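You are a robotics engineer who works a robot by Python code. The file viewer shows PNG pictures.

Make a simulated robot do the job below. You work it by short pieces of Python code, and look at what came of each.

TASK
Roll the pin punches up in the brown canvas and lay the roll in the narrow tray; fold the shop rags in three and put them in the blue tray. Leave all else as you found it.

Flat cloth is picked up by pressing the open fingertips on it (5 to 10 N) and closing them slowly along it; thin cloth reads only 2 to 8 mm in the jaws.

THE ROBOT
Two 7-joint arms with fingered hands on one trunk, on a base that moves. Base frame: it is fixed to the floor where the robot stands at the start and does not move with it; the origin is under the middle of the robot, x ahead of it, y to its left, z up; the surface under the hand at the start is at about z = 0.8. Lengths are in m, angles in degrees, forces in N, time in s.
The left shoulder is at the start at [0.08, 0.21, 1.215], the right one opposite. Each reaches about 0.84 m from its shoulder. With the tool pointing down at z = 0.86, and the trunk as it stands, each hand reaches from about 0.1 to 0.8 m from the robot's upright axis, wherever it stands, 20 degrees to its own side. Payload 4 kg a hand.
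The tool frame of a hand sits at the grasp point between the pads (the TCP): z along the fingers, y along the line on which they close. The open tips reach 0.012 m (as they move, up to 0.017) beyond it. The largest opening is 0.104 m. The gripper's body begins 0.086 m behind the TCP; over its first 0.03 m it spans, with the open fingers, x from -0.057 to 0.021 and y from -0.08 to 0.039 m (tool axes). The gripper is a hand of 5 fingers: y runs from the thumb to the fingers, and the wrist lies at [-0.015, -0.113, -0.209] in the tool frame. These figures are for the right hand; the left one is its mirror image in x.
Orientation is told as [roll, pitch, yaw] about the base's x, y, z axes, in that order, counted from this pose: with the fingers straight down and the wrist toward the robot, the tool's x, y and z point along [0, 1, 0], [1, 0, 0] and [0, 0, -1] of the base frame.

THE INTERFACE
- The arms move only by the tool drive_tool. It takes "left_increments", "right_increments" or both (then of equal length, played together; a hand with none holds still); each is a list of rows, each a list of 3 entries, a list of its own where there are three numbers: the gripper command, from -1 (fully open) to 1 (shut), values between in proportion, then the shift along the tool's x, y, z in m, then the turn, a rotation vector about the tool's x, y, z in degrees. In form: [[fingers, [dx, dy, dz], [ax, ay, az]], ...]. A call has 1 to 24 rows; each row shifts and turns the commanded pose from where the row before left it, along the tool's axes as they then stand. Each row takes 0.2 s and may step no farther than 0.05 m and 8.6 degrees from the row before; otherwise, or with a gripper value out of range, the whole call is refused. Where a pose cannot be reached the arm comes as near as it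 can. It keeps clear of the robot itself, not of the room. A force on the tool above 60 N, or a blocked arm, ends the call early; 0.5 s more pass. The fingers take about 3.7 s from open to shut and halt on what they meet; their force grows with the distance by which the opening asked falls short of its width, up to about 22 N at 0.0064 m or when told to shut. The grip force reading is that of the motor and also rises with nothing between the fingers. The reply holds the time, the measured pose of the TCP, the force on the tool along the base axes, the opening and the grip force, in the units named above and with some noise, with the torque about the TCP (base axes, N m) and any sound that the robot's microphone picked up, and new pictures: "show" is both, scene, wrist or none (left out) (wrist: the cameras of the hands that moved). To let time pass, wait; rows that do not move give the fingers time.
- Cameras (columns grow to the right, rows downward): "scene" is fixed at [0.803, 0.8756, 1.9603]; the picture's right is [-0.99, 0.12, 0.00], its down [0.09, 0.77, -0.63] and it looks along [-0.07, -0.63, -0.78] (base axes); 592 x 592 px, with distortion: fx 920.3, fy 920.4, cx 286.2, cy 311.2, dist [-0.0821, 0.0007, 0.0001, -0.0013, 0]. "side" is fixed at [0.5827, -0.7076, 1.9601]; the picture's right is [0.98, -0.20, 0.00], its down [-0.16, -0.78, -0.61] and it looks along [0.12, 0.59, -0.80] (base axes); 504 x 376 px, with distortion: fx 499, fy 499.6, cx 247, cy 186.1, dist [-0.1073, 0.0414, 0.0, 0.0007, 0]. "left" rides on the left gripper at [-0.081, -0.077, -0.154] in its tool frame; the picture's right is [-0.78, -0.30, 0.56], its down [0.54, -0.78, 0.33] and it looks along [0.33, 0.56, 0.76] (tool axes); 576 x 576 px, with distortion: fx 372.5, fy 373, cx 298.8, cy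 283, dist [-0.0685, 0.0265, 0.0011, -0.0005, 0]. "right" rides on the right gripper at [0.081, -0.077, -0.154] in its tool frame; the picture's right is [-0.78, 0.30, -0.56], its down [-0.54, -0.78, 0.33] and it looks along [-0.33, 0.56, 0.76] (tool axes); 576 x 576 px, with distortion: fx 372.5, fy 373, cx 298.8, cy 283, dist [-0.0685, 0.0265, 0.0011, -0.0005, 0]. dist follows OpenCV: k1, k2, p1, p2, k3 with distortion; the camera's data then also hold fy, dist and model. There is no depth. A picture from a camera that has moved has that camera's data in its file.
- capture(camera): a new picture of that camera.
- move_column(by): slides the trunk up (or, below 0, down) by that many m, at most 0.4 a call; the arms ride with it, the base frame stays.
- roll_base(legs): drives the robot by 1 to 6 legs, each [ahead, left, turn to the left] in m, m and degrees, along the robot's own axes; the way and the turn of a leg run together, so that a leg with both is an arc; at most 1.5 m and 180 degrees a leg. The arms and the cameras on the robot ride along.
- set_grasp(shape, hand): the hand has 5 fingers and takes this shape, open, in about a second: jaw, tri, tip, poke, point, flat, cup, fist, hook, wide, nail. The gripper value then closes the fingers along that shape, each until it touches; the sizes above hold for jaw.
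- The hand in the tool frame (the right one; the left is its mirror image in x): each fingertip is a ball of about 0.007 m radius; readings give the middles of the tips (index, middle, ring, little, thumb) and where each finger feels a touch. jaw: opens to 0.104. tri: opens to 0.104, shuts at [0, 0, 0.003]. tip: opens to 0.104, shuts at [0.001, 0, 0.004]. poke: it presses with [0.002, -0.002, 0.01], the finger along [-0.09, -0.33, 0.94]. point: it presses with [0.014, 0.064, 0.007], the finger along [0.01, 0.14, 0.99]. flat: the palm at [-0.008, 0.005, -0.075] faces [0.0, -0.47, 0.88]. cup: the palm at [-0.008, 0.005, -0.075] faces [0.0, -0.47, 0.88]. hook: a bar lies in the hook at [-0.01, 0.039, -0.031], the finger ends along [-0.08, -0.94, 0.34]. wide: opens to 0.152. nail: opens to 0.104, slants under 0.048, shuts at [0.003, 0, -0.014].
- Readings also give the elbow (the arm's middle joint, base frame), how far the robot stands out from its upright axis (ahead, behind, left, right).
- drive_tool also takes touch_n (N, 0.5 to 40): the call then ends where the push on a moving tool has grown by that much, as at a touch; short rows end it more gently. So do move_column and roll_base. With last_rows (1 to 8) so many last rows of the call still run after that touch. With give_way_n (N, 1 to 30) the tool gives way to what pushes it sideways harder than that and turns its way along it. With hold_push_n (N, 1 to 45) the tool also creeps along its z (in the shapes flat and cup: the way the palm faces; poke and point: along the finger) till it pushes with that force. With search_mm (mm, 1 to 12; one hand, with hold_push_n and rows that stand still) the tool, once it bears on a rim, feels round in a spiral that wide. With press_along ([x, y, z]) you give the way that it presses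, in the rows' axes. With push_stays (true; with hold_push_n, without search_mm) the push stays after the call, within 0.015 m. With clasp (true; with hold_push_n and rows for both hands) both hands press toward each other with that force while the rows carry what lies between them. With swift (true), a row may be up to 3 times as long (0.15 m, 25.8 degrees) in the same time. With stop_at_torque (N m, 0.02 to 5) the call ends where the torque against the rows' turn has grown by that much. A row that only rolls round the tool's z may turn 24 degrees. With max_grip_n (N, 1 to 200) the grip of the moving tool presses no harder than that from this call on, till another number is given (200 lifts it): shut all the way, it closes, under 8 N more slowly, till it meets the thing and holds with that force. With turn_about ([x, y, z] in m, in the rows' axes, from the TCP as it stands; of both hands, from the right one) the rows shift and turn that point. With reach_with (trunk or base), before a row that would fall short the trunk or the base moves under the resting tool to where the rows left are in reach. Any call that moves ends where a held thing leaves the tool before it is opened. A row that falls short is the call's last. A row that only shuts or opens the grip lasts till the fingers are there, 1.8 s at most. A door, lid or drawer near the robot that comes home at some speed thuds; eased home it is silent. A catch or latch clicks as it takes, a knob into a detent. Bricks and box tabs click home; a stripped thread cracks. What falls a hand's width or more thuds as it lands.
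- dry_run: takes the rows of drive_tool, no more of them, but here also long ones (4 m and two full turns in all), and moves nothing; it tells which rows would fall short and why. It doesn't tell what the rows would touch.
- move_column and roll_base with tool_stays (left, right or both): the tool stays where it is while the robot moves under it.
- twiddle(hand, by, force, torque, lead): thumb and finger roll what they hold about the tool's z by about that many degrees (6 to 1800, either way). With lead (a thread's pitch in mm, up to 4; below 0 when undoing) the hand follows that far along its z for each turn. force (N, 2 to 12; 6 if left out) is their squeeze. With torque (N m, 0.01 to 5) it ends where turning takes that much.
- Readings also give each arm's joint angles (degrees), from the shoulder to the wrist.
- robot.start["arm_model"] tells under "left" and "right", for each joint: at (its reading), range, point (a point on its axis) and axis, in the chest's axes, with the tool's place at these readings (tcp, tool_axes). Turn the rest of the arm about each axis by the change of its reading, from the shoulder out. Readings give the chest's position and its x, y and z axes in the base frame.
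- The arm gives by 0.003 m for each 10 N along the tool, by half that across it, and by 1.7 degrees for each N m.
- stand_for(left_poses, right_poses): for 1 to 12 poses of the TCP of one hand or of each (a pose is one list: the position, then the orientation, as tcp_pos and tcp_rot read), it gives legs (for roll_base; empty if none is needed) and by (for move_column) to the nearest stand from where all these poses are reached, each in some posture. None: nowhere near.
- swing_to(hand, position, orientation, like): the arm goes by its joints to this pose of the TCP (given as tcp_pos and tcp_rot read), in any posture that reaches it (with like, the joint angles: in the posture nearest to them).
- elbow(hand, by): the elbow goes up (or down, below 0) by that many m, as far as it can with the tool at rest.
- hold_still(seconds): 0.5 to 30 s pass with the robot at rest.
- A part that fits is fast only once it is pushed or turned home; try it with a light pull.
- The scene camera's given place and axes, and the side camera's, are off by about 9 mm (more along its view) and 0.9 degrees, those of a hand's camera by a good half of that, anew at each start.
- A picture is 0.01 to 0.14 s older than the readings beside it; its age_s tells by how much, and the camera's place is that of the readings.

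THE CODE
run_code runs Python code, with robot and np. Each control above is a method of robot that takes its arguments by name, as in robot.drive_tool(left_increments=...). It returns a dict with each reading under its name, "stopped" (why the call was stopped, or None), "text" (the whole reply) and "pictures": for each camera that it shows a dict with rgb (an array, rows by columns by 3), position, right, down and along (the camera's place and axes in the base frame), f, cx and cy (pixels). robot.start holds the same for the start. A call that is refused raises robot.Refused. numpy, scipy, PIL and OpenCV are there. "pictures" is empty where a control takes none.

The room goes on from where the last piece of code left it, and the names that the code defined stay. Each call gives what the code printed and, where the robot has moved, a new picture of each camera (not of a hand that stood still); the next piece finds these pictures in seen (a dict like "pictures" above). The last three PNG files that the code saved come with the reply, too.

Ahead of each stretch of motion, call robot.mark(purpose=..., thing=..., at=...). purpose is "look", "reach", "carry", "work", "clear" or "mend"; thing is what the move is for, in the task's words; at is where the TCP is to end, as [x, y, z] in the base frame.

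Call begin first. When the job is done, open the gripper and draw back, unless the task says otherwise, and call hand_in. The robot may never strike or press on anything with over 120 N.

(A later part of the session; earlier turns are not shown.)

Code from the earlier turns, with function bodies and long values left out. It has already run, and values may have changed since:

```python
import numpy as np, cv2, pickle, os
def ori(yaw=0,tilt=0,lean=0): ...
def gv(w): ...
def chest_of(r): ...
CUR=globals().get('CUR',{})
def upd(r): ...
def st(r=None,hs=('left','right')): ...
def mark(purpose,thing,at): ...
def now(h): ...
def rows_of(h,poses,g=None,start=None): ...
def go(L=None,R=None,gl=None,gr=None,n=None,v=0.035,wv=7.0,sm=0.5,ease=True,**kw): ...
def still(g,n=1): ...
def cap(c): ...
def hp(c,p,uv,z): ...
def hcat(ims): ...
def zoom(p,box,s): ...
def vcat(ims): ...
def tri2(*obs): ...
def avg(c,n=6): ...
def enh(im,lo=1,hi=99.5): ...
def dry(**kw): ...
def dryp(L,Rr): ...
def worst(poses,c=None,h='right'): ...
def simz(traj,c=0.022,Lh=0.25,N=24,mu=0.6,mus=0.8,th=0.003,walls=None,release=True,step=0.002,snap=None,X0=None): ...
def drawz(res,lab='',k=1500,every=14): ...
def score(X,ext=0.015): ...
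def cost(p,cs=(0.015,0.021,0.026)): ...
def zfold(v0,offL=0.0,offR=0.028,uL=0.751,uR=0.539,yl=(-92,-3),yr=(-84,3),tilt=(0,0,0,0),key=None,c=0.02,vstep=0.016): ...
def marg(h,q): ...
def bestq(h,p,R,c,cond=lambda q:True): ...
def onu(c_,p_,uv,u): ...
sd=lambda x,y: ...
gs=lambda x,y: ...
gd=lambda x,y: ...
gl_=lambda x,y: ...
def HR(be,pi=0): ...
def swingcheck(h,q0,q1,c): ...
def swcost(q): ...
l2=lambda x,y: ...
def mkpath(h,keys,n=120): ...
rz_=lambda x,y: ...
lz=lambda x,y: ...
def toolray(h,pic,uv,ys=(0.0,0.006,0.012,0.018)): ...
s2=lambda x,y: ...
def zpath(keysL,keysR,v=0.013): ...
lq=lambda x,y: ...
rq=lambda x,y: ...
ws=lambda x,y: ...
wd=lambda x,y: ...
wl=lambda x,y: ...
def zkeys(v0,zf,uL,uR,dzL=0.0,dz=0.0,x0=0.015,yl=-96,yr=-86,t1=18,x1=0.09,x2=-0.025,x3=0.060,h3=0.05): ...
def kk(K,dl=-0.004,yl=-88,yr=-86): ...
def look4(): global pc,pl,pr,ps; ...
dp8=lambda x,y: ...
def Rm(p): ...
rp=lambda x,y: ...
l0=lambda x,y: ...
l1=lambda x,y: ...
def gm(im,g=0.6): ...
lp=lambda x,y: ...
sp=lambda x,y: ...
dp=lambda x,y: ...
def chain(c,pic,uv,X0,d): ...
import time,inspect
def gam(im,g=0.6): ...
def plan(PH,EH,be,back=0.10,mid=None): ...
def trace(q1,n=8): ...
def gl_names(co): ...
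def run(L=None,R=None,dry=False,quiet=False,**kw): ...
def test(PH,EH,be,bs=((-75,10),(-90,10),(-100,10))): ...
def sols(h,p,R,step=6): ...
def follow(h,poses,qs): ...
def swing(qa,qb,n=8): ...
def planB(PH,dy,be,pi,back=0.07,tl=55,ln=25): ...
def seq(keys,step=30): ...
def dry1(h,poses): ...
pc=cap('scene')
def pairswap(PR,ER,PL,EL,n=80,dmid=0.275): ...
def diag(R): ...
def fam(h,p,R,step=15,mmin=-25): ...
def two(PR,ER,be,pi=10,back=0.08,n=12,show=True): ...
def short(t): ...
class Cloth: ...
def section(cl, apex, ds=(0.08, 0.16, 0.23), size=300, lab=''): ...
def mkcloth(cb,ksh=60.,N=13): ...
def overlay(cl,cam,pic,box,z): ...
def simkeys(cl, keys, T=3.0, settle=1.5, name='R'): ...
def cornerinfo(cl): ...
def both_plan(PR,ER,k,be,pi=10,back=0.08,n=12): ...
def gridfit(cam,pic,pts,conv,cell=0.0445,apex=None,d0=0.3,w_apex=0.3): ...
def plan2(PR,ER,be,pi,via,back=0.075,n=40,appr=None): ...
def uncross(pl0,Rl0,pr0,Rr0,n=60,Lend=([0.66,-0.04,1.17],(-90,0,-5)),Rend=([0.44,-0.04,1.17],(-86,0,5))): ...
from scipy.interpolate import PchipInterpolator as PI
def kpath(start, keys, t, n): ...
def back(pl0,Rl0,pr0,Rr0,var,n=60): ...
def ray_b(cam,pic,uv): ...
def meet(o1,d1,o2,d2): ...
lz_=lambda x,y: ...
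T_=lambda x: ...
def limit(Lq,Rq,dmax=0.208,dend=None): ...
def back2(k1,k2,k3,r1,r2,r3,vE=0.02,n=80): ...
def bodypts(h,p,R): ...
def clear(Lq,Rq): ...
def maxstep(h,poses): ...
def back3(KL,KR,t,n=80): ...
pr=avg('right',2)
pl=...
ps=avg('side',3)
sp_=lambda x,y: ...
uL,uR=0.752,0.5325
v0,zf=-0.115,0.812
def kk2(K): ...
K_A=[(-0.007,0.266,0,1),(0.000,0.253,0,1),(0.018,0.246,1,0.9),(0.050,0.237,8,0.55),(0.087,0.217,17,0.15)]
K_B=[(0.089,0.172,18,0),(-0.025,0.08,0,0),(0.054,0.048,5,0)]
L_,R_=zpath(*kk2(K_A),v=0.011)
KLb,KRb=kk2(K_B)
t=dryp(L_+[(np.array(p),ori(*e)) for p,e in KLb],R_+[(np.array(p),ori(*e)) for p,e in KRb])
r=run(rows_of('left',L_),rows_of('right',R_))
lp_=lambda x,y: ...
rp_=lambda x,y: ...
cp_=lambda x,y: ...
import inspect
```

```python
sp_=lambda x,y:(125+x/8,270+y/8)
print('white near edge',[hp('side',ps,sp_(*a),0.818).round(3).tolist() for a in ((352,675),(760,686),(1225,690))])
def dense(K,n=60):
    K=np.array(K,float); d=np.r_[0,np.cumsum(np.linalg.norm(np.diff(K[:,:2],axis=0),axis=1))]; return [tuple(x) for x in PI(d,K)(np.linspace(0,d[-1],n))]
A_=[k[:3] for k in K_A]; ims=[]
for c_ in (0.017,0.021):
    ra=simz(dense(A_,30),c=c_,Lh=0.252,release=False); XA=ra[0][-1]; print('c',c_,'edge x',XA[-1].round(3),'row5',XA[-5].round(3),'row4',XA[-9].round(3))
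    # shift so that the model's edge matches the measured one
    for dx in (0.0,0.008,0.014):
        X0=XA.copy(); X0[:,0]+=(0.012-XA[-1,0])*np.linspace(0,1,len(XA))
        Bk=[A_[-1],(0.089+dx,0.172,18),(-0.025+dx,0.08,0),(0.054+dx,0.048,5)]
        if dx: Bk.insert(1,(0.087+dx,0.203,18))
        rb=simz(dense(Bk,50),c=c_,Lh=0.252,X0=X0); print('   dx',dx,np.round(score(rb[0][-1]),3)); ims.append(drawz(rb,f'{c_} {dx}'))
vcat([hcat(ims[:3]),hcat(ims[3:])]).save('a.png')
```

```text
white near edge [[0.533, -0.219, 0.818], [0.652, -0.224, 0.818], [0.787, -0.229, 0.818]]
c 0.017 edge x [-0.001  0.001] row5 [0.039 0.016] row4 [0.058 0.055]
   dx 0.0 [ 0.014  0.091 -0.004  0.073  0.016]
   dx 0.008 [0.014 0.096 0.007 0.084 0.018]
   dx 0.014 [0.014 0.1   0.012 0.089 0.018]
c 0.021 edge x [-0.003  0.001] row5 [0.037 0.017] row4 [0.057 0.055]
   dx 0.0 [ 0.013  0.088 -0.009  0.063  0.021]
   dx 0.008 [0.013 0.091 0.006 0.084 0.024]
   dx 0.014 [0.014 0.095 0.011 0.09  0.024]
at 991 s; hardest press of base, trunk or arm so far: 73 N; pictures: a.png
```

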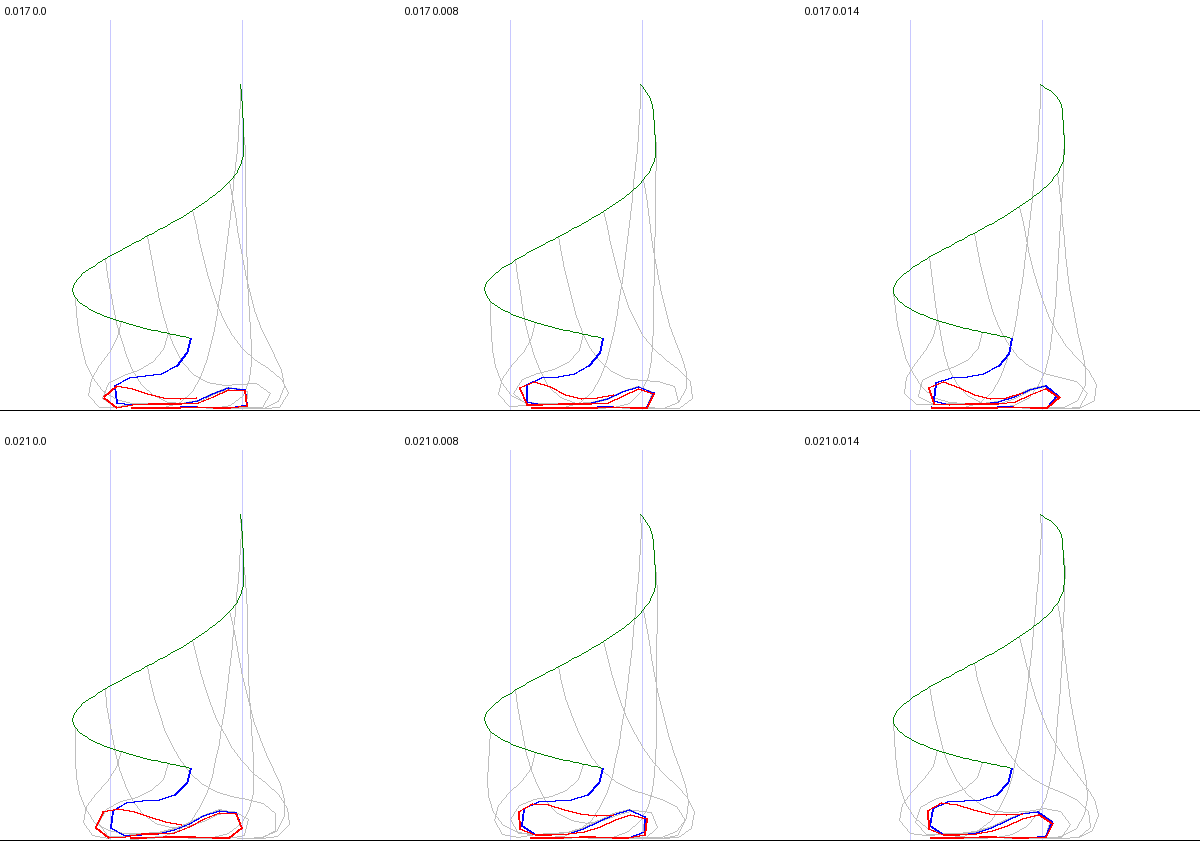

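```python
K_B=[(0.097,0.202,18,0.55),(0.099,0.172,18,0.65),(-0.015,0.08,0,0.65),(0.062,0.048,5,0.65)]
L_,R_=zpath(*kk2(K_B),v=0.0125); t=dryp(L_,R_); print(t,worst(R_).min().round(3),maxstep('left',L_)); assert t=='OK'
mark('work','red shop rag',L_[-1][0])
r=run(rows_of('left',L_),rows_of('right',R_)); assert r['stopped'] is None
look4()
```

```text
rows 24 load 1.01
OK -0.06 (np.float64(0.013), np.float64(1.8))
t 997.4 stopped None
  left p [ 0.7509 -0.1847  0.8616] lean,tilt,yaw [ -4.8   4.9 -92. ] F [1.  2.2 0.4] w 0.0 gf 15.6 q [-93. -43. 110.  64.  71. -52. -43.] el [0.65 0.21 1.08]
  right p [ 0.5323 -0.1696  0.8595] lean,tilt,yaw [  4.7   5.1 -89.9] F [ 1.6 -0.8  0.7] w 0.0 gf 15.9 q [ -73.   56.   46.   25.  100.   51. -103.] el [0.26 0.14 1.12]
  > stops so far: 4
at 998 s; hardest press of base, trunk or arm so far: 73 N; pictures: scene, right, left, side, a.png, b.png, c.png
```

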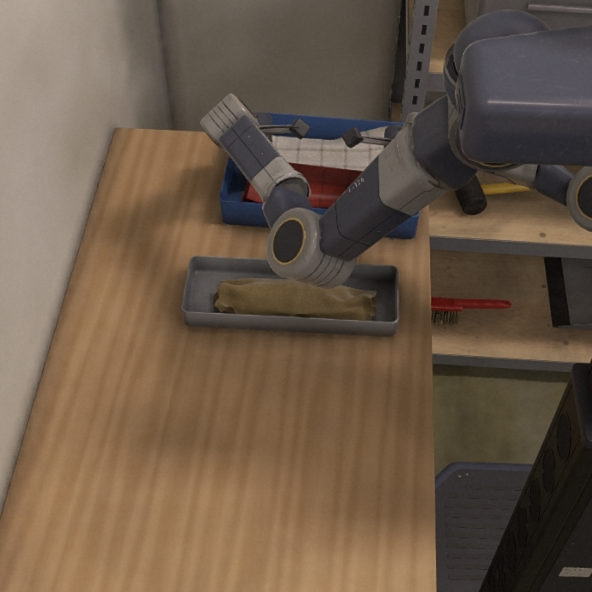

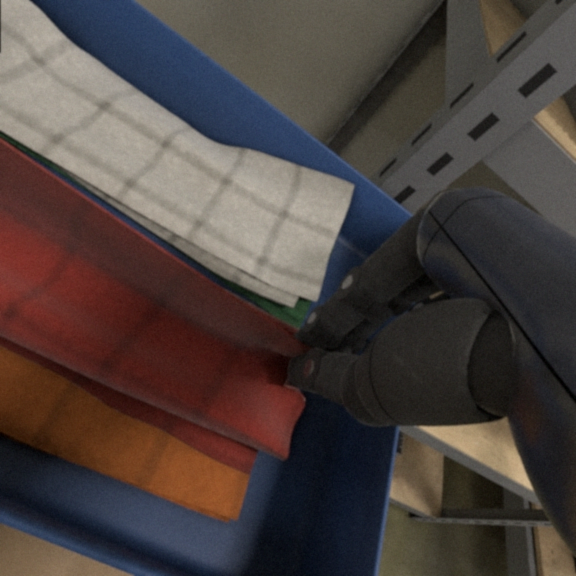

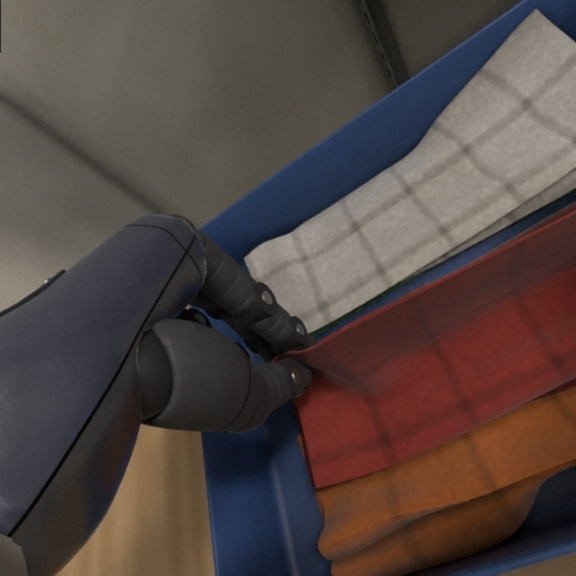

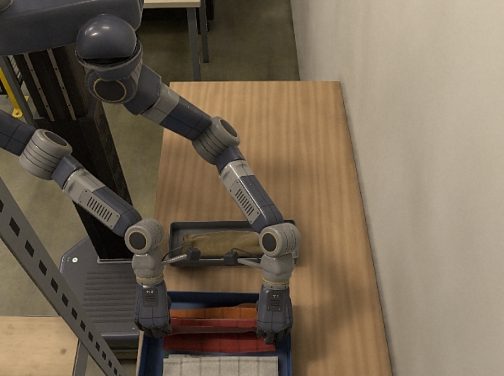

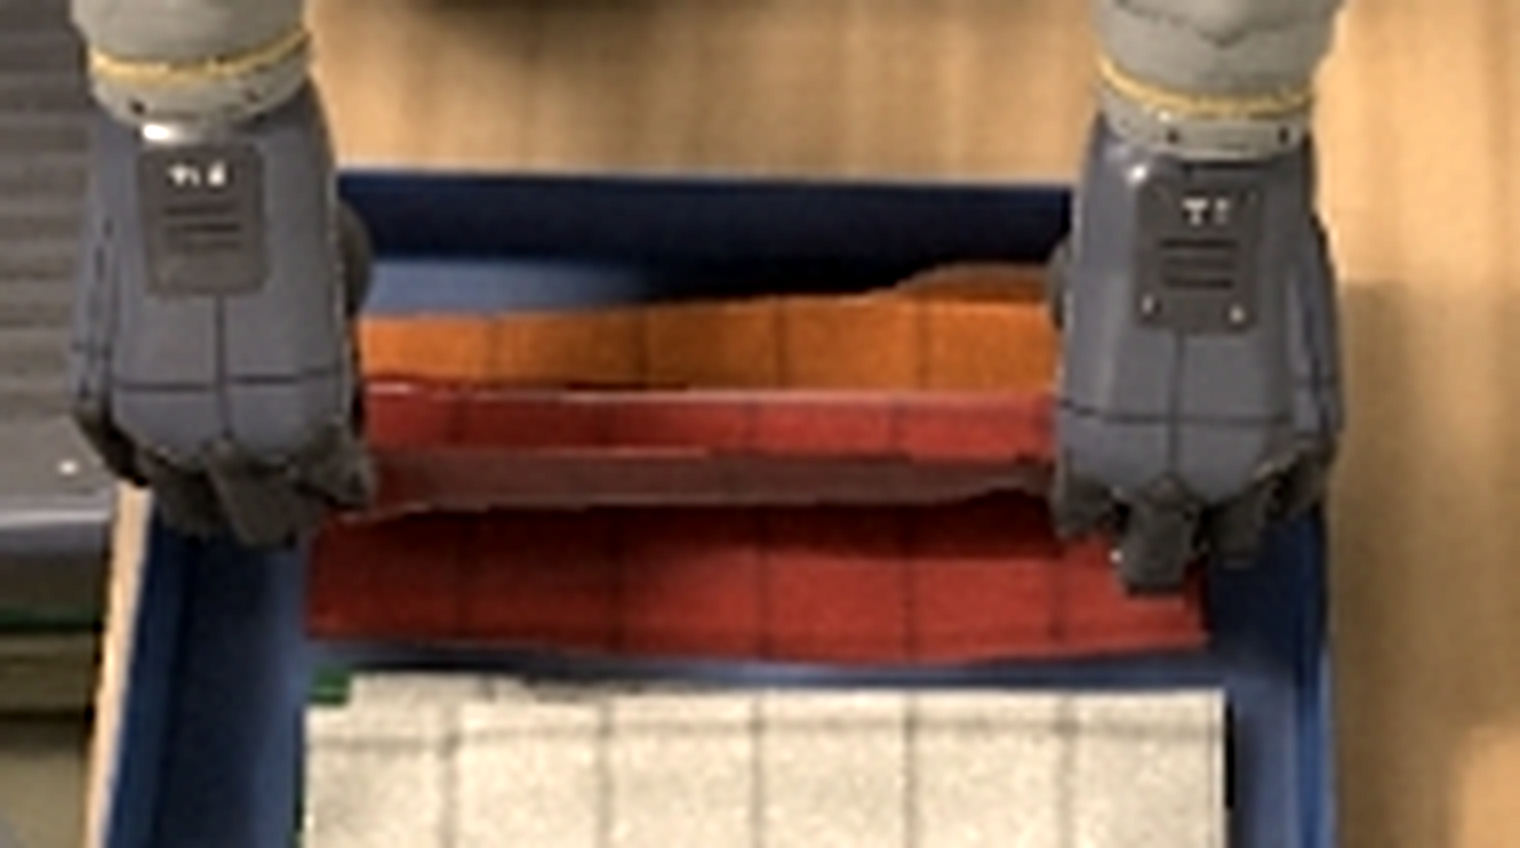

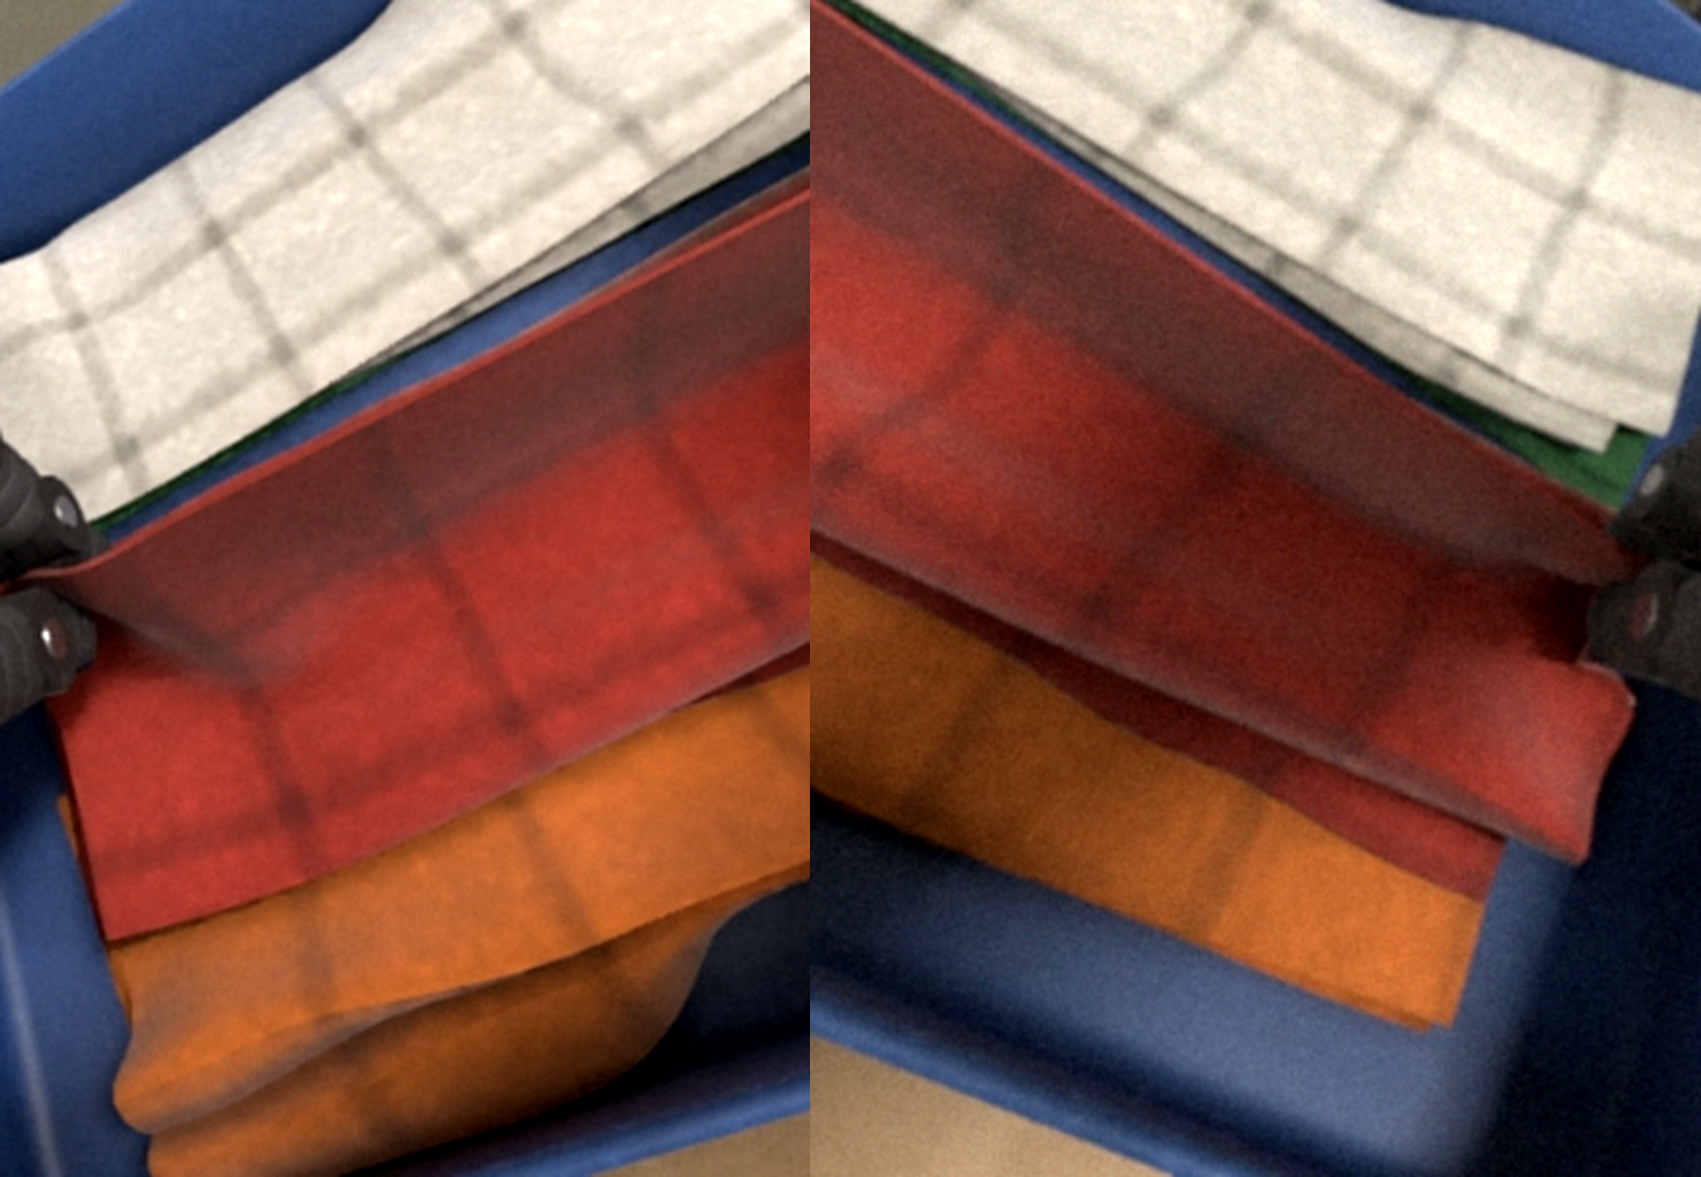

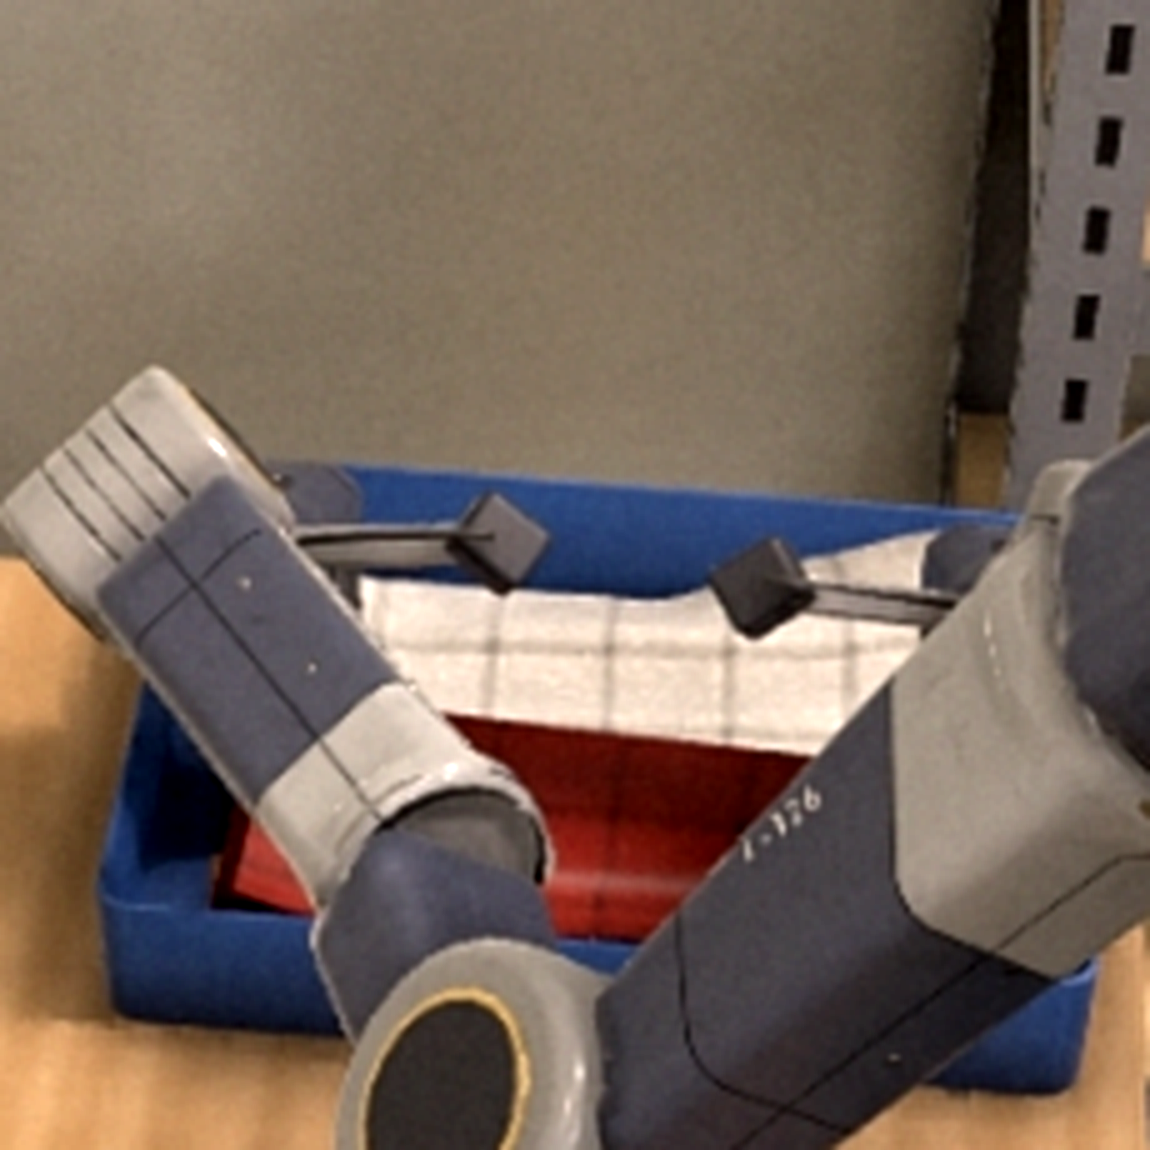

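```python
print('far fold',[hp('side',ps,sp_(*a),0.814).round(3).tolist() for a in ((310,637),(620,652),(900,662),(1205,640))])
print('row2',tri2(('left',pl,lp_(512,718)),('side',ps,sp_(893,408))),tri2(('left',pl,lp_(762,607)),('right',pr,rp_(835,468))),tri2(('right',pr,rp_(1098,610)),('side',ps,sp_(610,400))))
print('row1',tri2(('left',pl,lp_(645,400)),('right',pr,rp_(1008,285))))
print('near fold L',[hp('left',pl,lp_(*a),0.819).round(3).tolist() for a in ((108,938),(315,882),(545,765),(800,650))])
print('near fold R',[hp('right',pr,rp_(*a),0.825).round(3).tolist() for a in ((815,535),(1080,640),(1345,755),(1582,860))])
print('bottom edge R',[hp('right',pr,rp_(*a),0.811).round(3).tolist() for a in ((815,560),(1010,655),(1265,795),(1483,900))])
```

```text
far fold [[0.519, -0.206, 0.814], [0.61, -0.212, 0.814], [0.693, -0.217, 0.814], [0.782, -0.213, 0.814]]
row2 (array([ 0.6928, -0.1394,  0.8173]), [0.0009, 0.0009]) (array([ 0.65  , -0.1367,  0.8213]), [0.0006, 0.0006]) (array([ 0.6061, -0.1359,  0.8197]), [0.0001, 0.0001])
row1 (array([ 0.6456, -0.1718,  0.8336]), [0.0003, 0.0003])
near fold L [[0.781, -0.135, 0.819], [0.738, -0.129, 0.819], [0.693, -0.13, 0.819], [0.649, -0.128, 0.819]]
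near fold R [[0.645, -0.126, 0.825], [0.606, -0.129, 0.825], [0.56, -0.131, 0.825], [0.513, -0.131, 0.825]]
bottom edge R [[0.646, -0.126, 0.811], [0.614, -0.126, 0.811], [0.567, -0.123, 0.811], [0.523, -0.121, 0.811]]
at 998 s; hardest press of base, trunk or arm so far: 73 N; pictures: none, as the robot has not moved
```

```python
pa,Ra=now('left'); pb,Rb=now('right')
mark('clear','red shop rag',pa+[0,0,0.12])
r=run(still(gv(0.022),1),still(gv(0.022),1)); assert r['stopped'] is None
r=go(L=[(pa+[0,0.0,0.05],Ra),(pa+[0.005,0.02,0.13],Ra)],R=[(pb+[0,0.0,0.05],Rb),(pb+[-0.005,0.02,0.13],Rb)],v=0.018); assert r['stopped'] is None
look4()
```

```text
t 998.9 stopped None
  left p [ 0.7515 -0.1848  0.8612] lean,tilt,yaw [ -4.8   4.8 -92.1] F [1.5 1.9 0.6] w 0.0224 gf 0.0 q [-93. -43. 110.  64.  71. -52. -43.] el [0.65 0.21 1.08]
  right p [ 0.5323 -0.1697  0.8595] lean,tilt,yaw [  4.7   5.1 -89.9] F [ 0.9 -0.9  0.8] w 0.0238 gf 0.2 q [ -73.   56.   46.   25.  100.   51. -103.] el [0.26 0.14 1.12]
  > stops so far: 4
t 1001.1 stopped None
  left p [ 0.7565 -0.1641  0.9914] lean,tilt,yaw [ -5.2   4.9 -91.9] F [ 1.2  0.8 -1.2] w 0.0221 gf 0.1 q [-87. -52. 114.  81.  71. -67. -29.] el [0.68 0.23 1.11]
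  right p [ 0.527  -0.1489  0.9898] lean,tilt,yaw [  4.7   5.1 -89.9] F [ 0.4 -2.2  0.4] w 0.024 gf 0.0 q [ -85.   59.   52.   52.  108.   65. -126.] el [0.28 0.19 1.14]
  > stops so far: 4
at 1001 s; hardest press of base, trunk or arm so far: 73 N; pictures: scene, right, left, side, a.png, b.png, c.png
```

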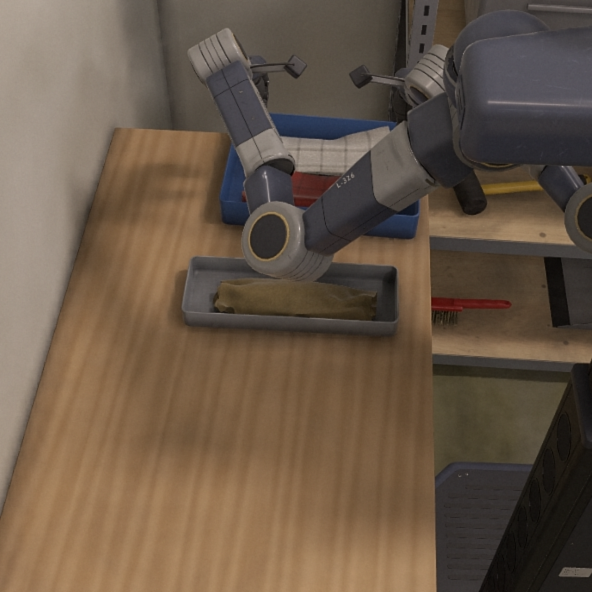

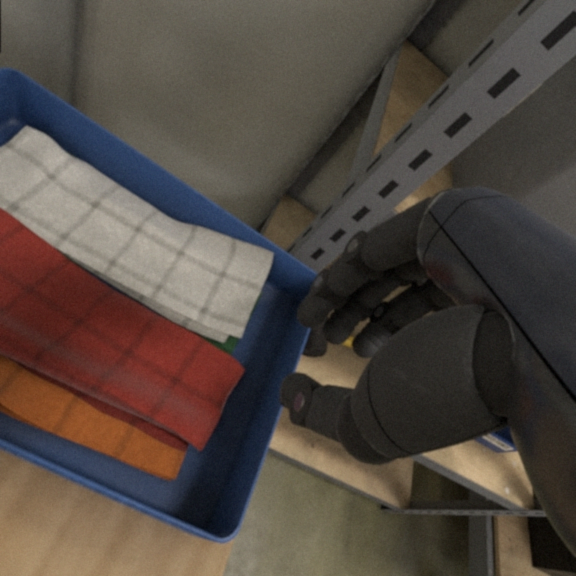

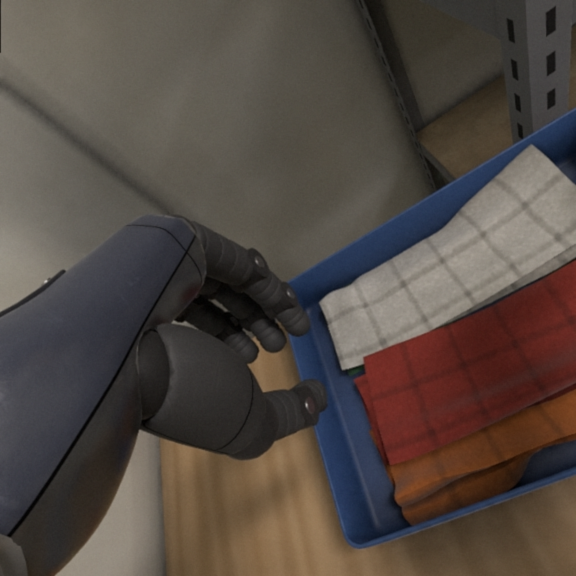

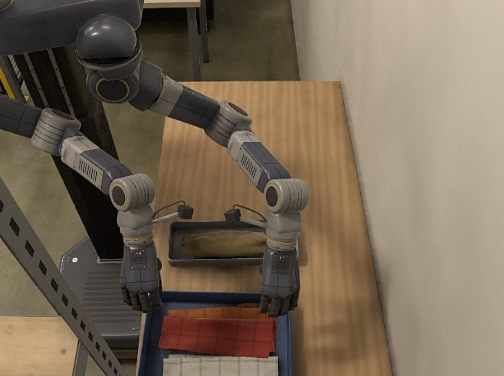

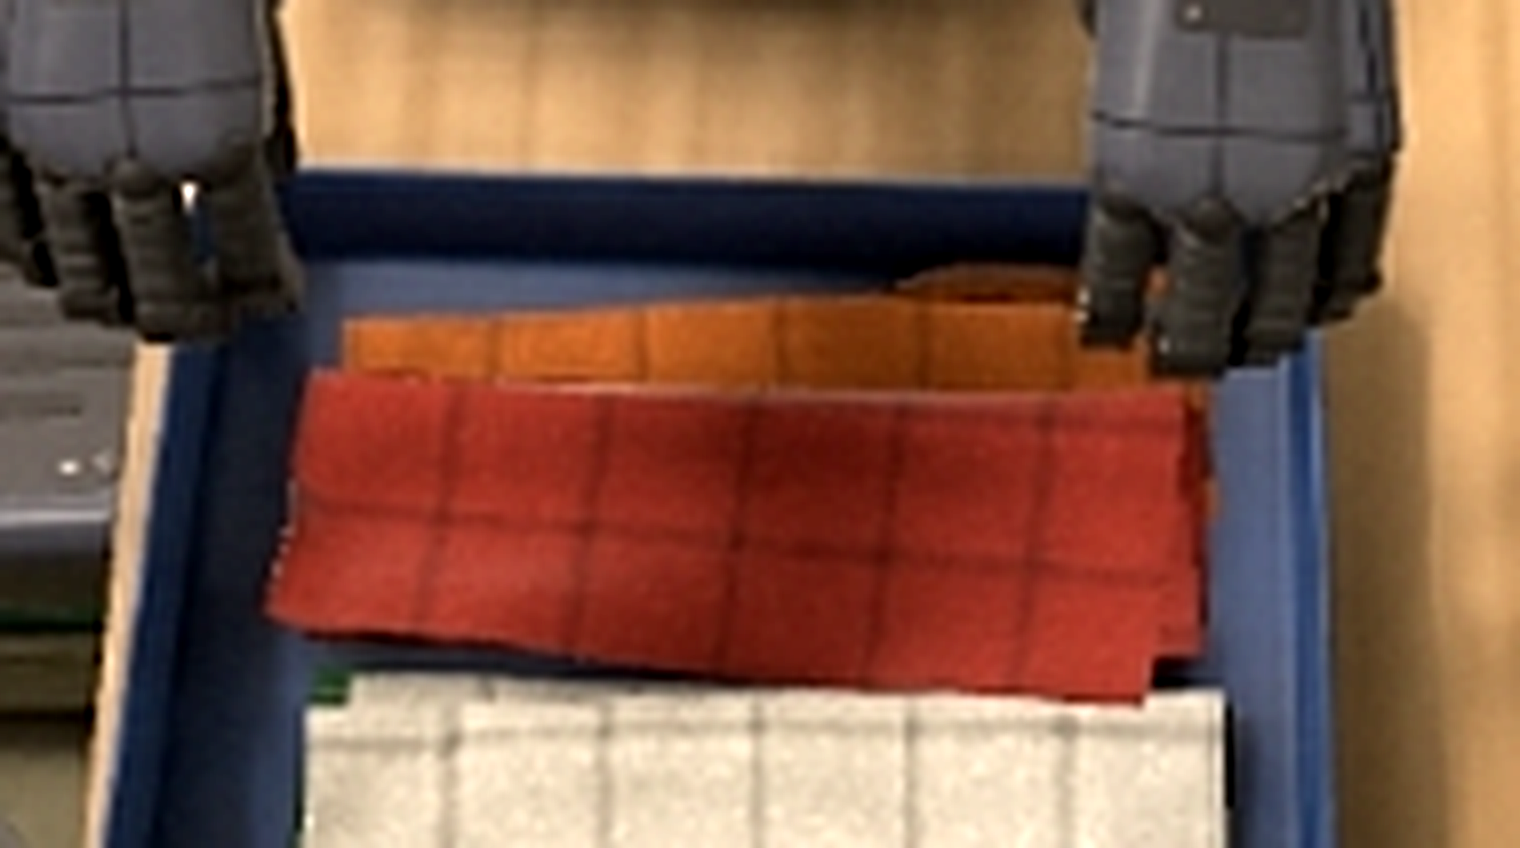

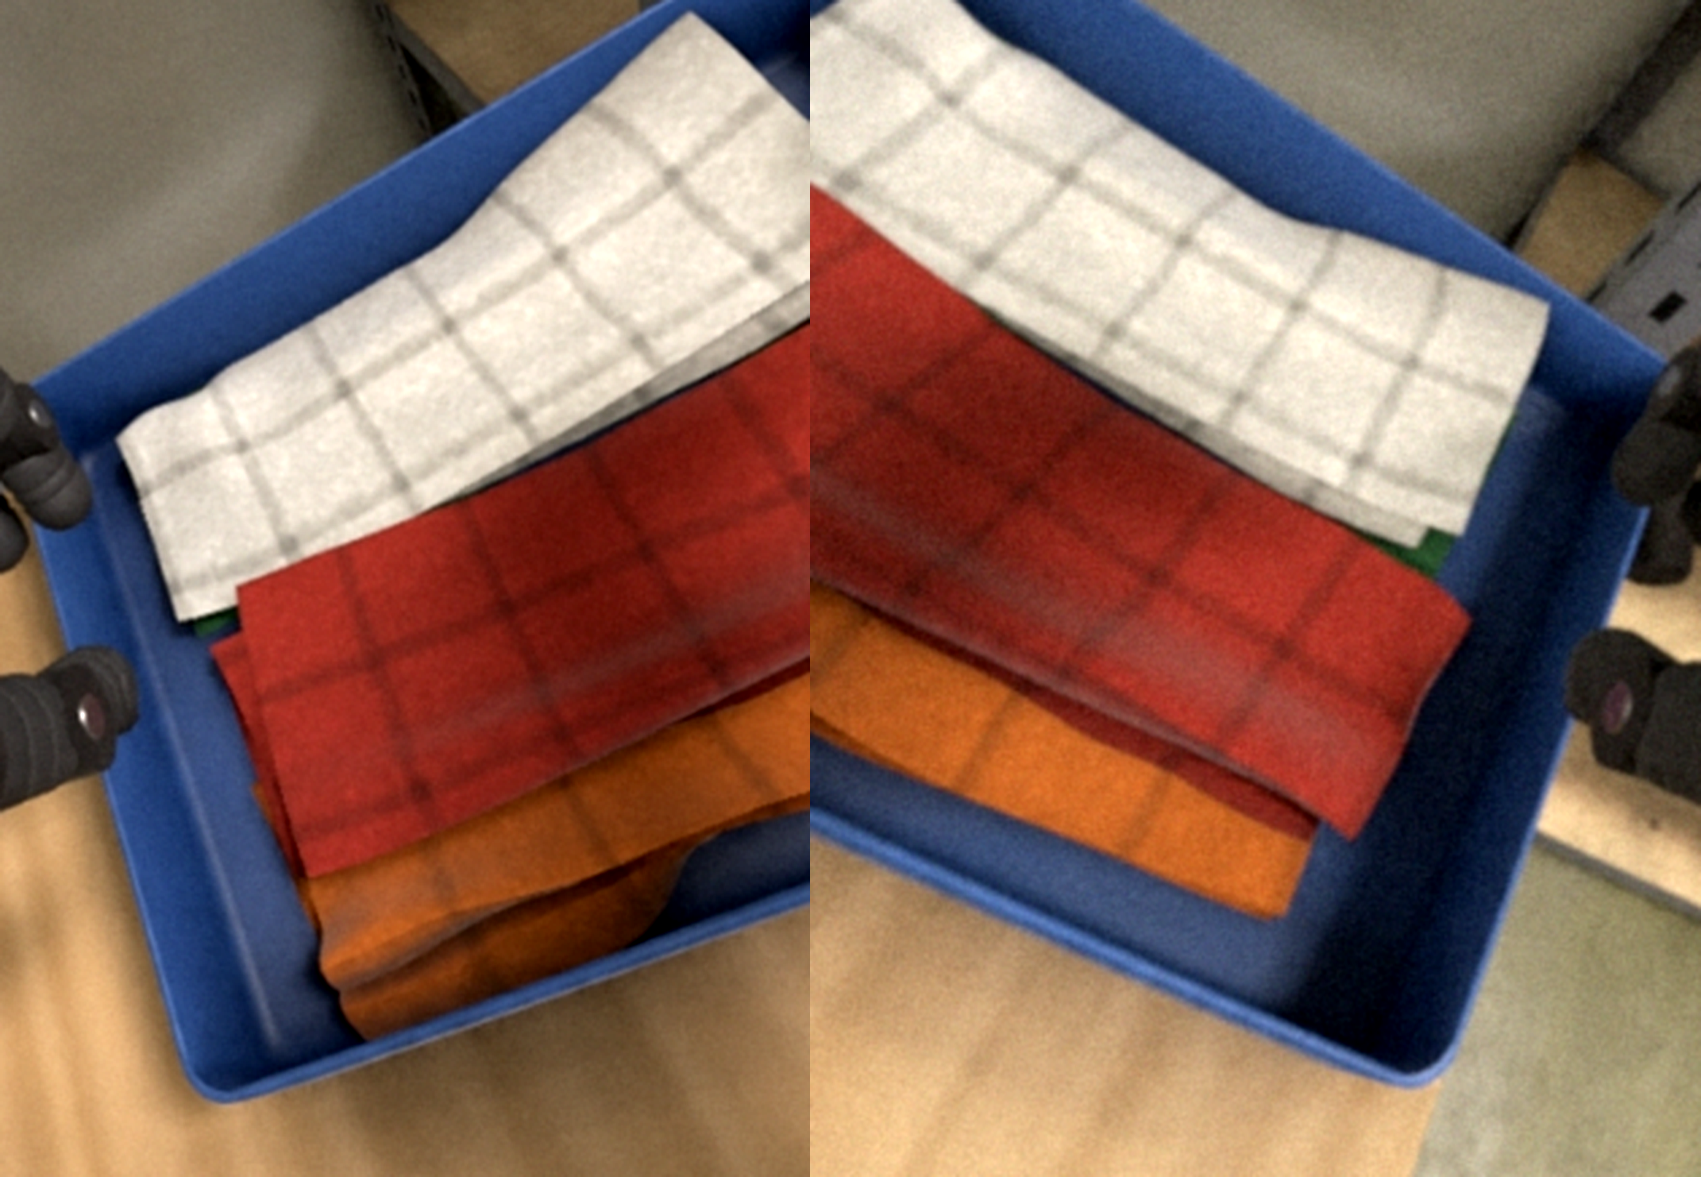

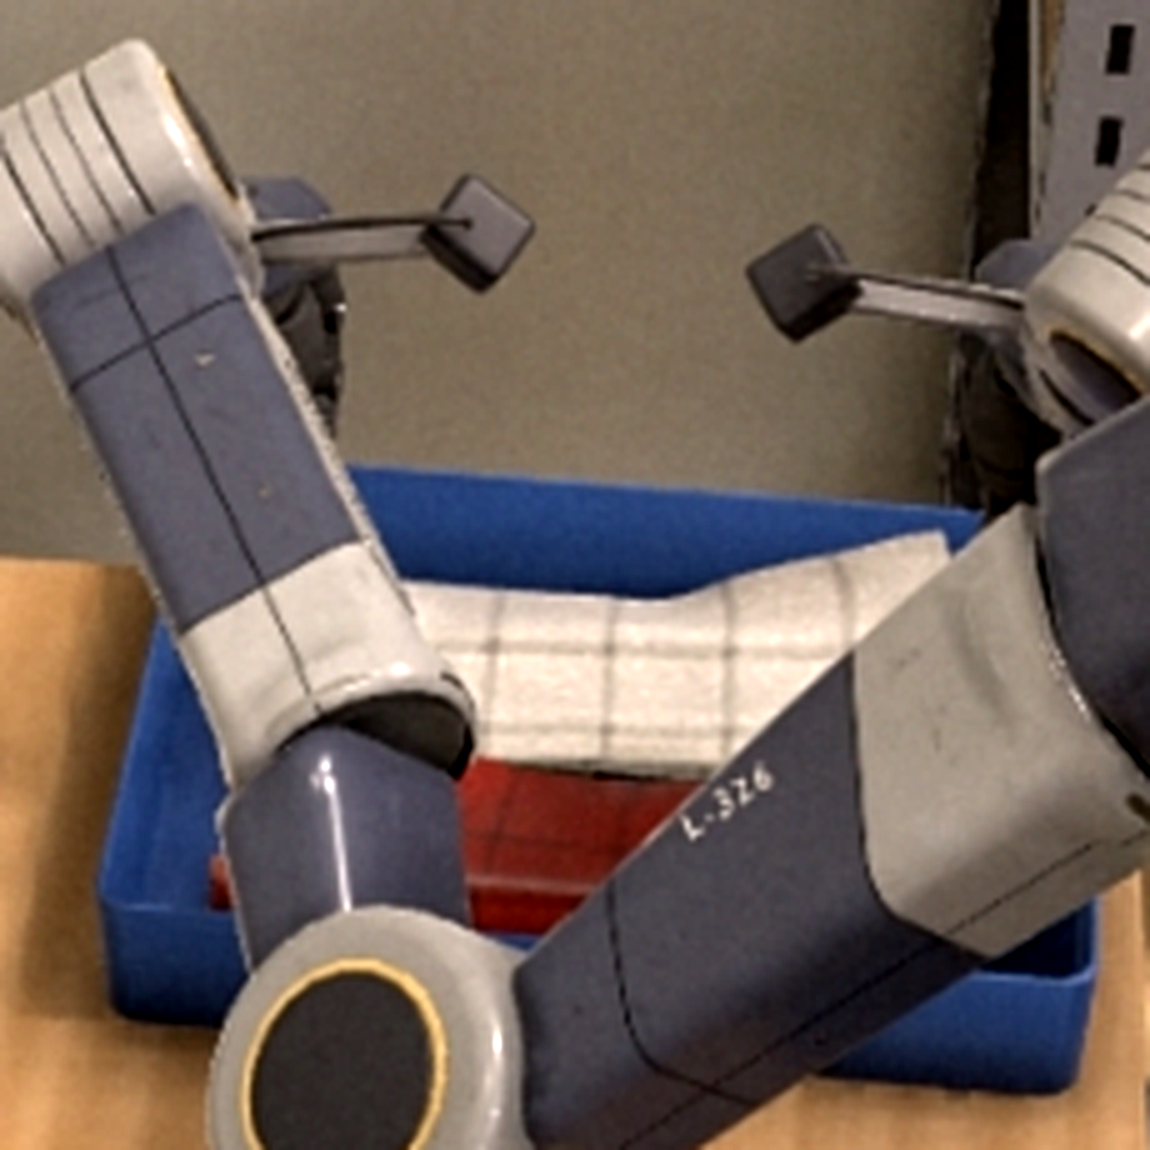

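```python
wl_=[([0.74,0.02,1.07],ori(-92,12,-5))]; wr_=[([0.40,-0.04,1.07],ori(-80,15,5))]
t=dry(L=wl_,R=wr_,v=0.022); print(t); assert t=='OK'
mark('clear','red shop rag',wl_[0][0])
r=go(L=wl_,R=wr_,gl=-1,gr=-1,v=0.022); assert r['stopped'] is None
if min(CUR['left_gripper_width'],CUR['right_gripper_width'])<0.09: upd(robot.hold_still(seconds=1.0)); st()
pc=avg('scene',3); ps=avg('side',3); pl=cap('left'); pr=cap('right')
enh(zoom(ps,(125,200,325,376),7)).save('a.png'); enh(zoom(pc,(160,90,450,350),4.5)).save('b.png')
hcat([enh(zoom(pl,(0,0,576,576),1.5)),enh(zoom(pr,(0,0,576,576),1.5))]).save('c.png')
```

```text
OK
t 1004.3 stopped None
  left p [0.7399 0.02   1.0696] lean,tilt,yaw [ -4.7  11.9 -91.9] F [ 0.4  1.4 -0.9] w 0.0967 gf 0.0 q [-50. -45. 118. 106.  85. -88. -40.] el [0.59 0.35 1.09]
  right p [ 0.3993 -0.0406  1.0694] lean,tilt,yaw [  5.2  15.1 -80.3] F [ 0.1 -0.6  0.6] w 0.0953 gf 0.0 q [ -95.   27.   25.  107.  129.   90. -139.] el [0.15 0.21 1.03]
  > stops so far: 4
at 1009 s; hardest press of base, trunk or arm so far: 73 N; pictures: scene, right, left, side, a.png, b.png, c.png
```

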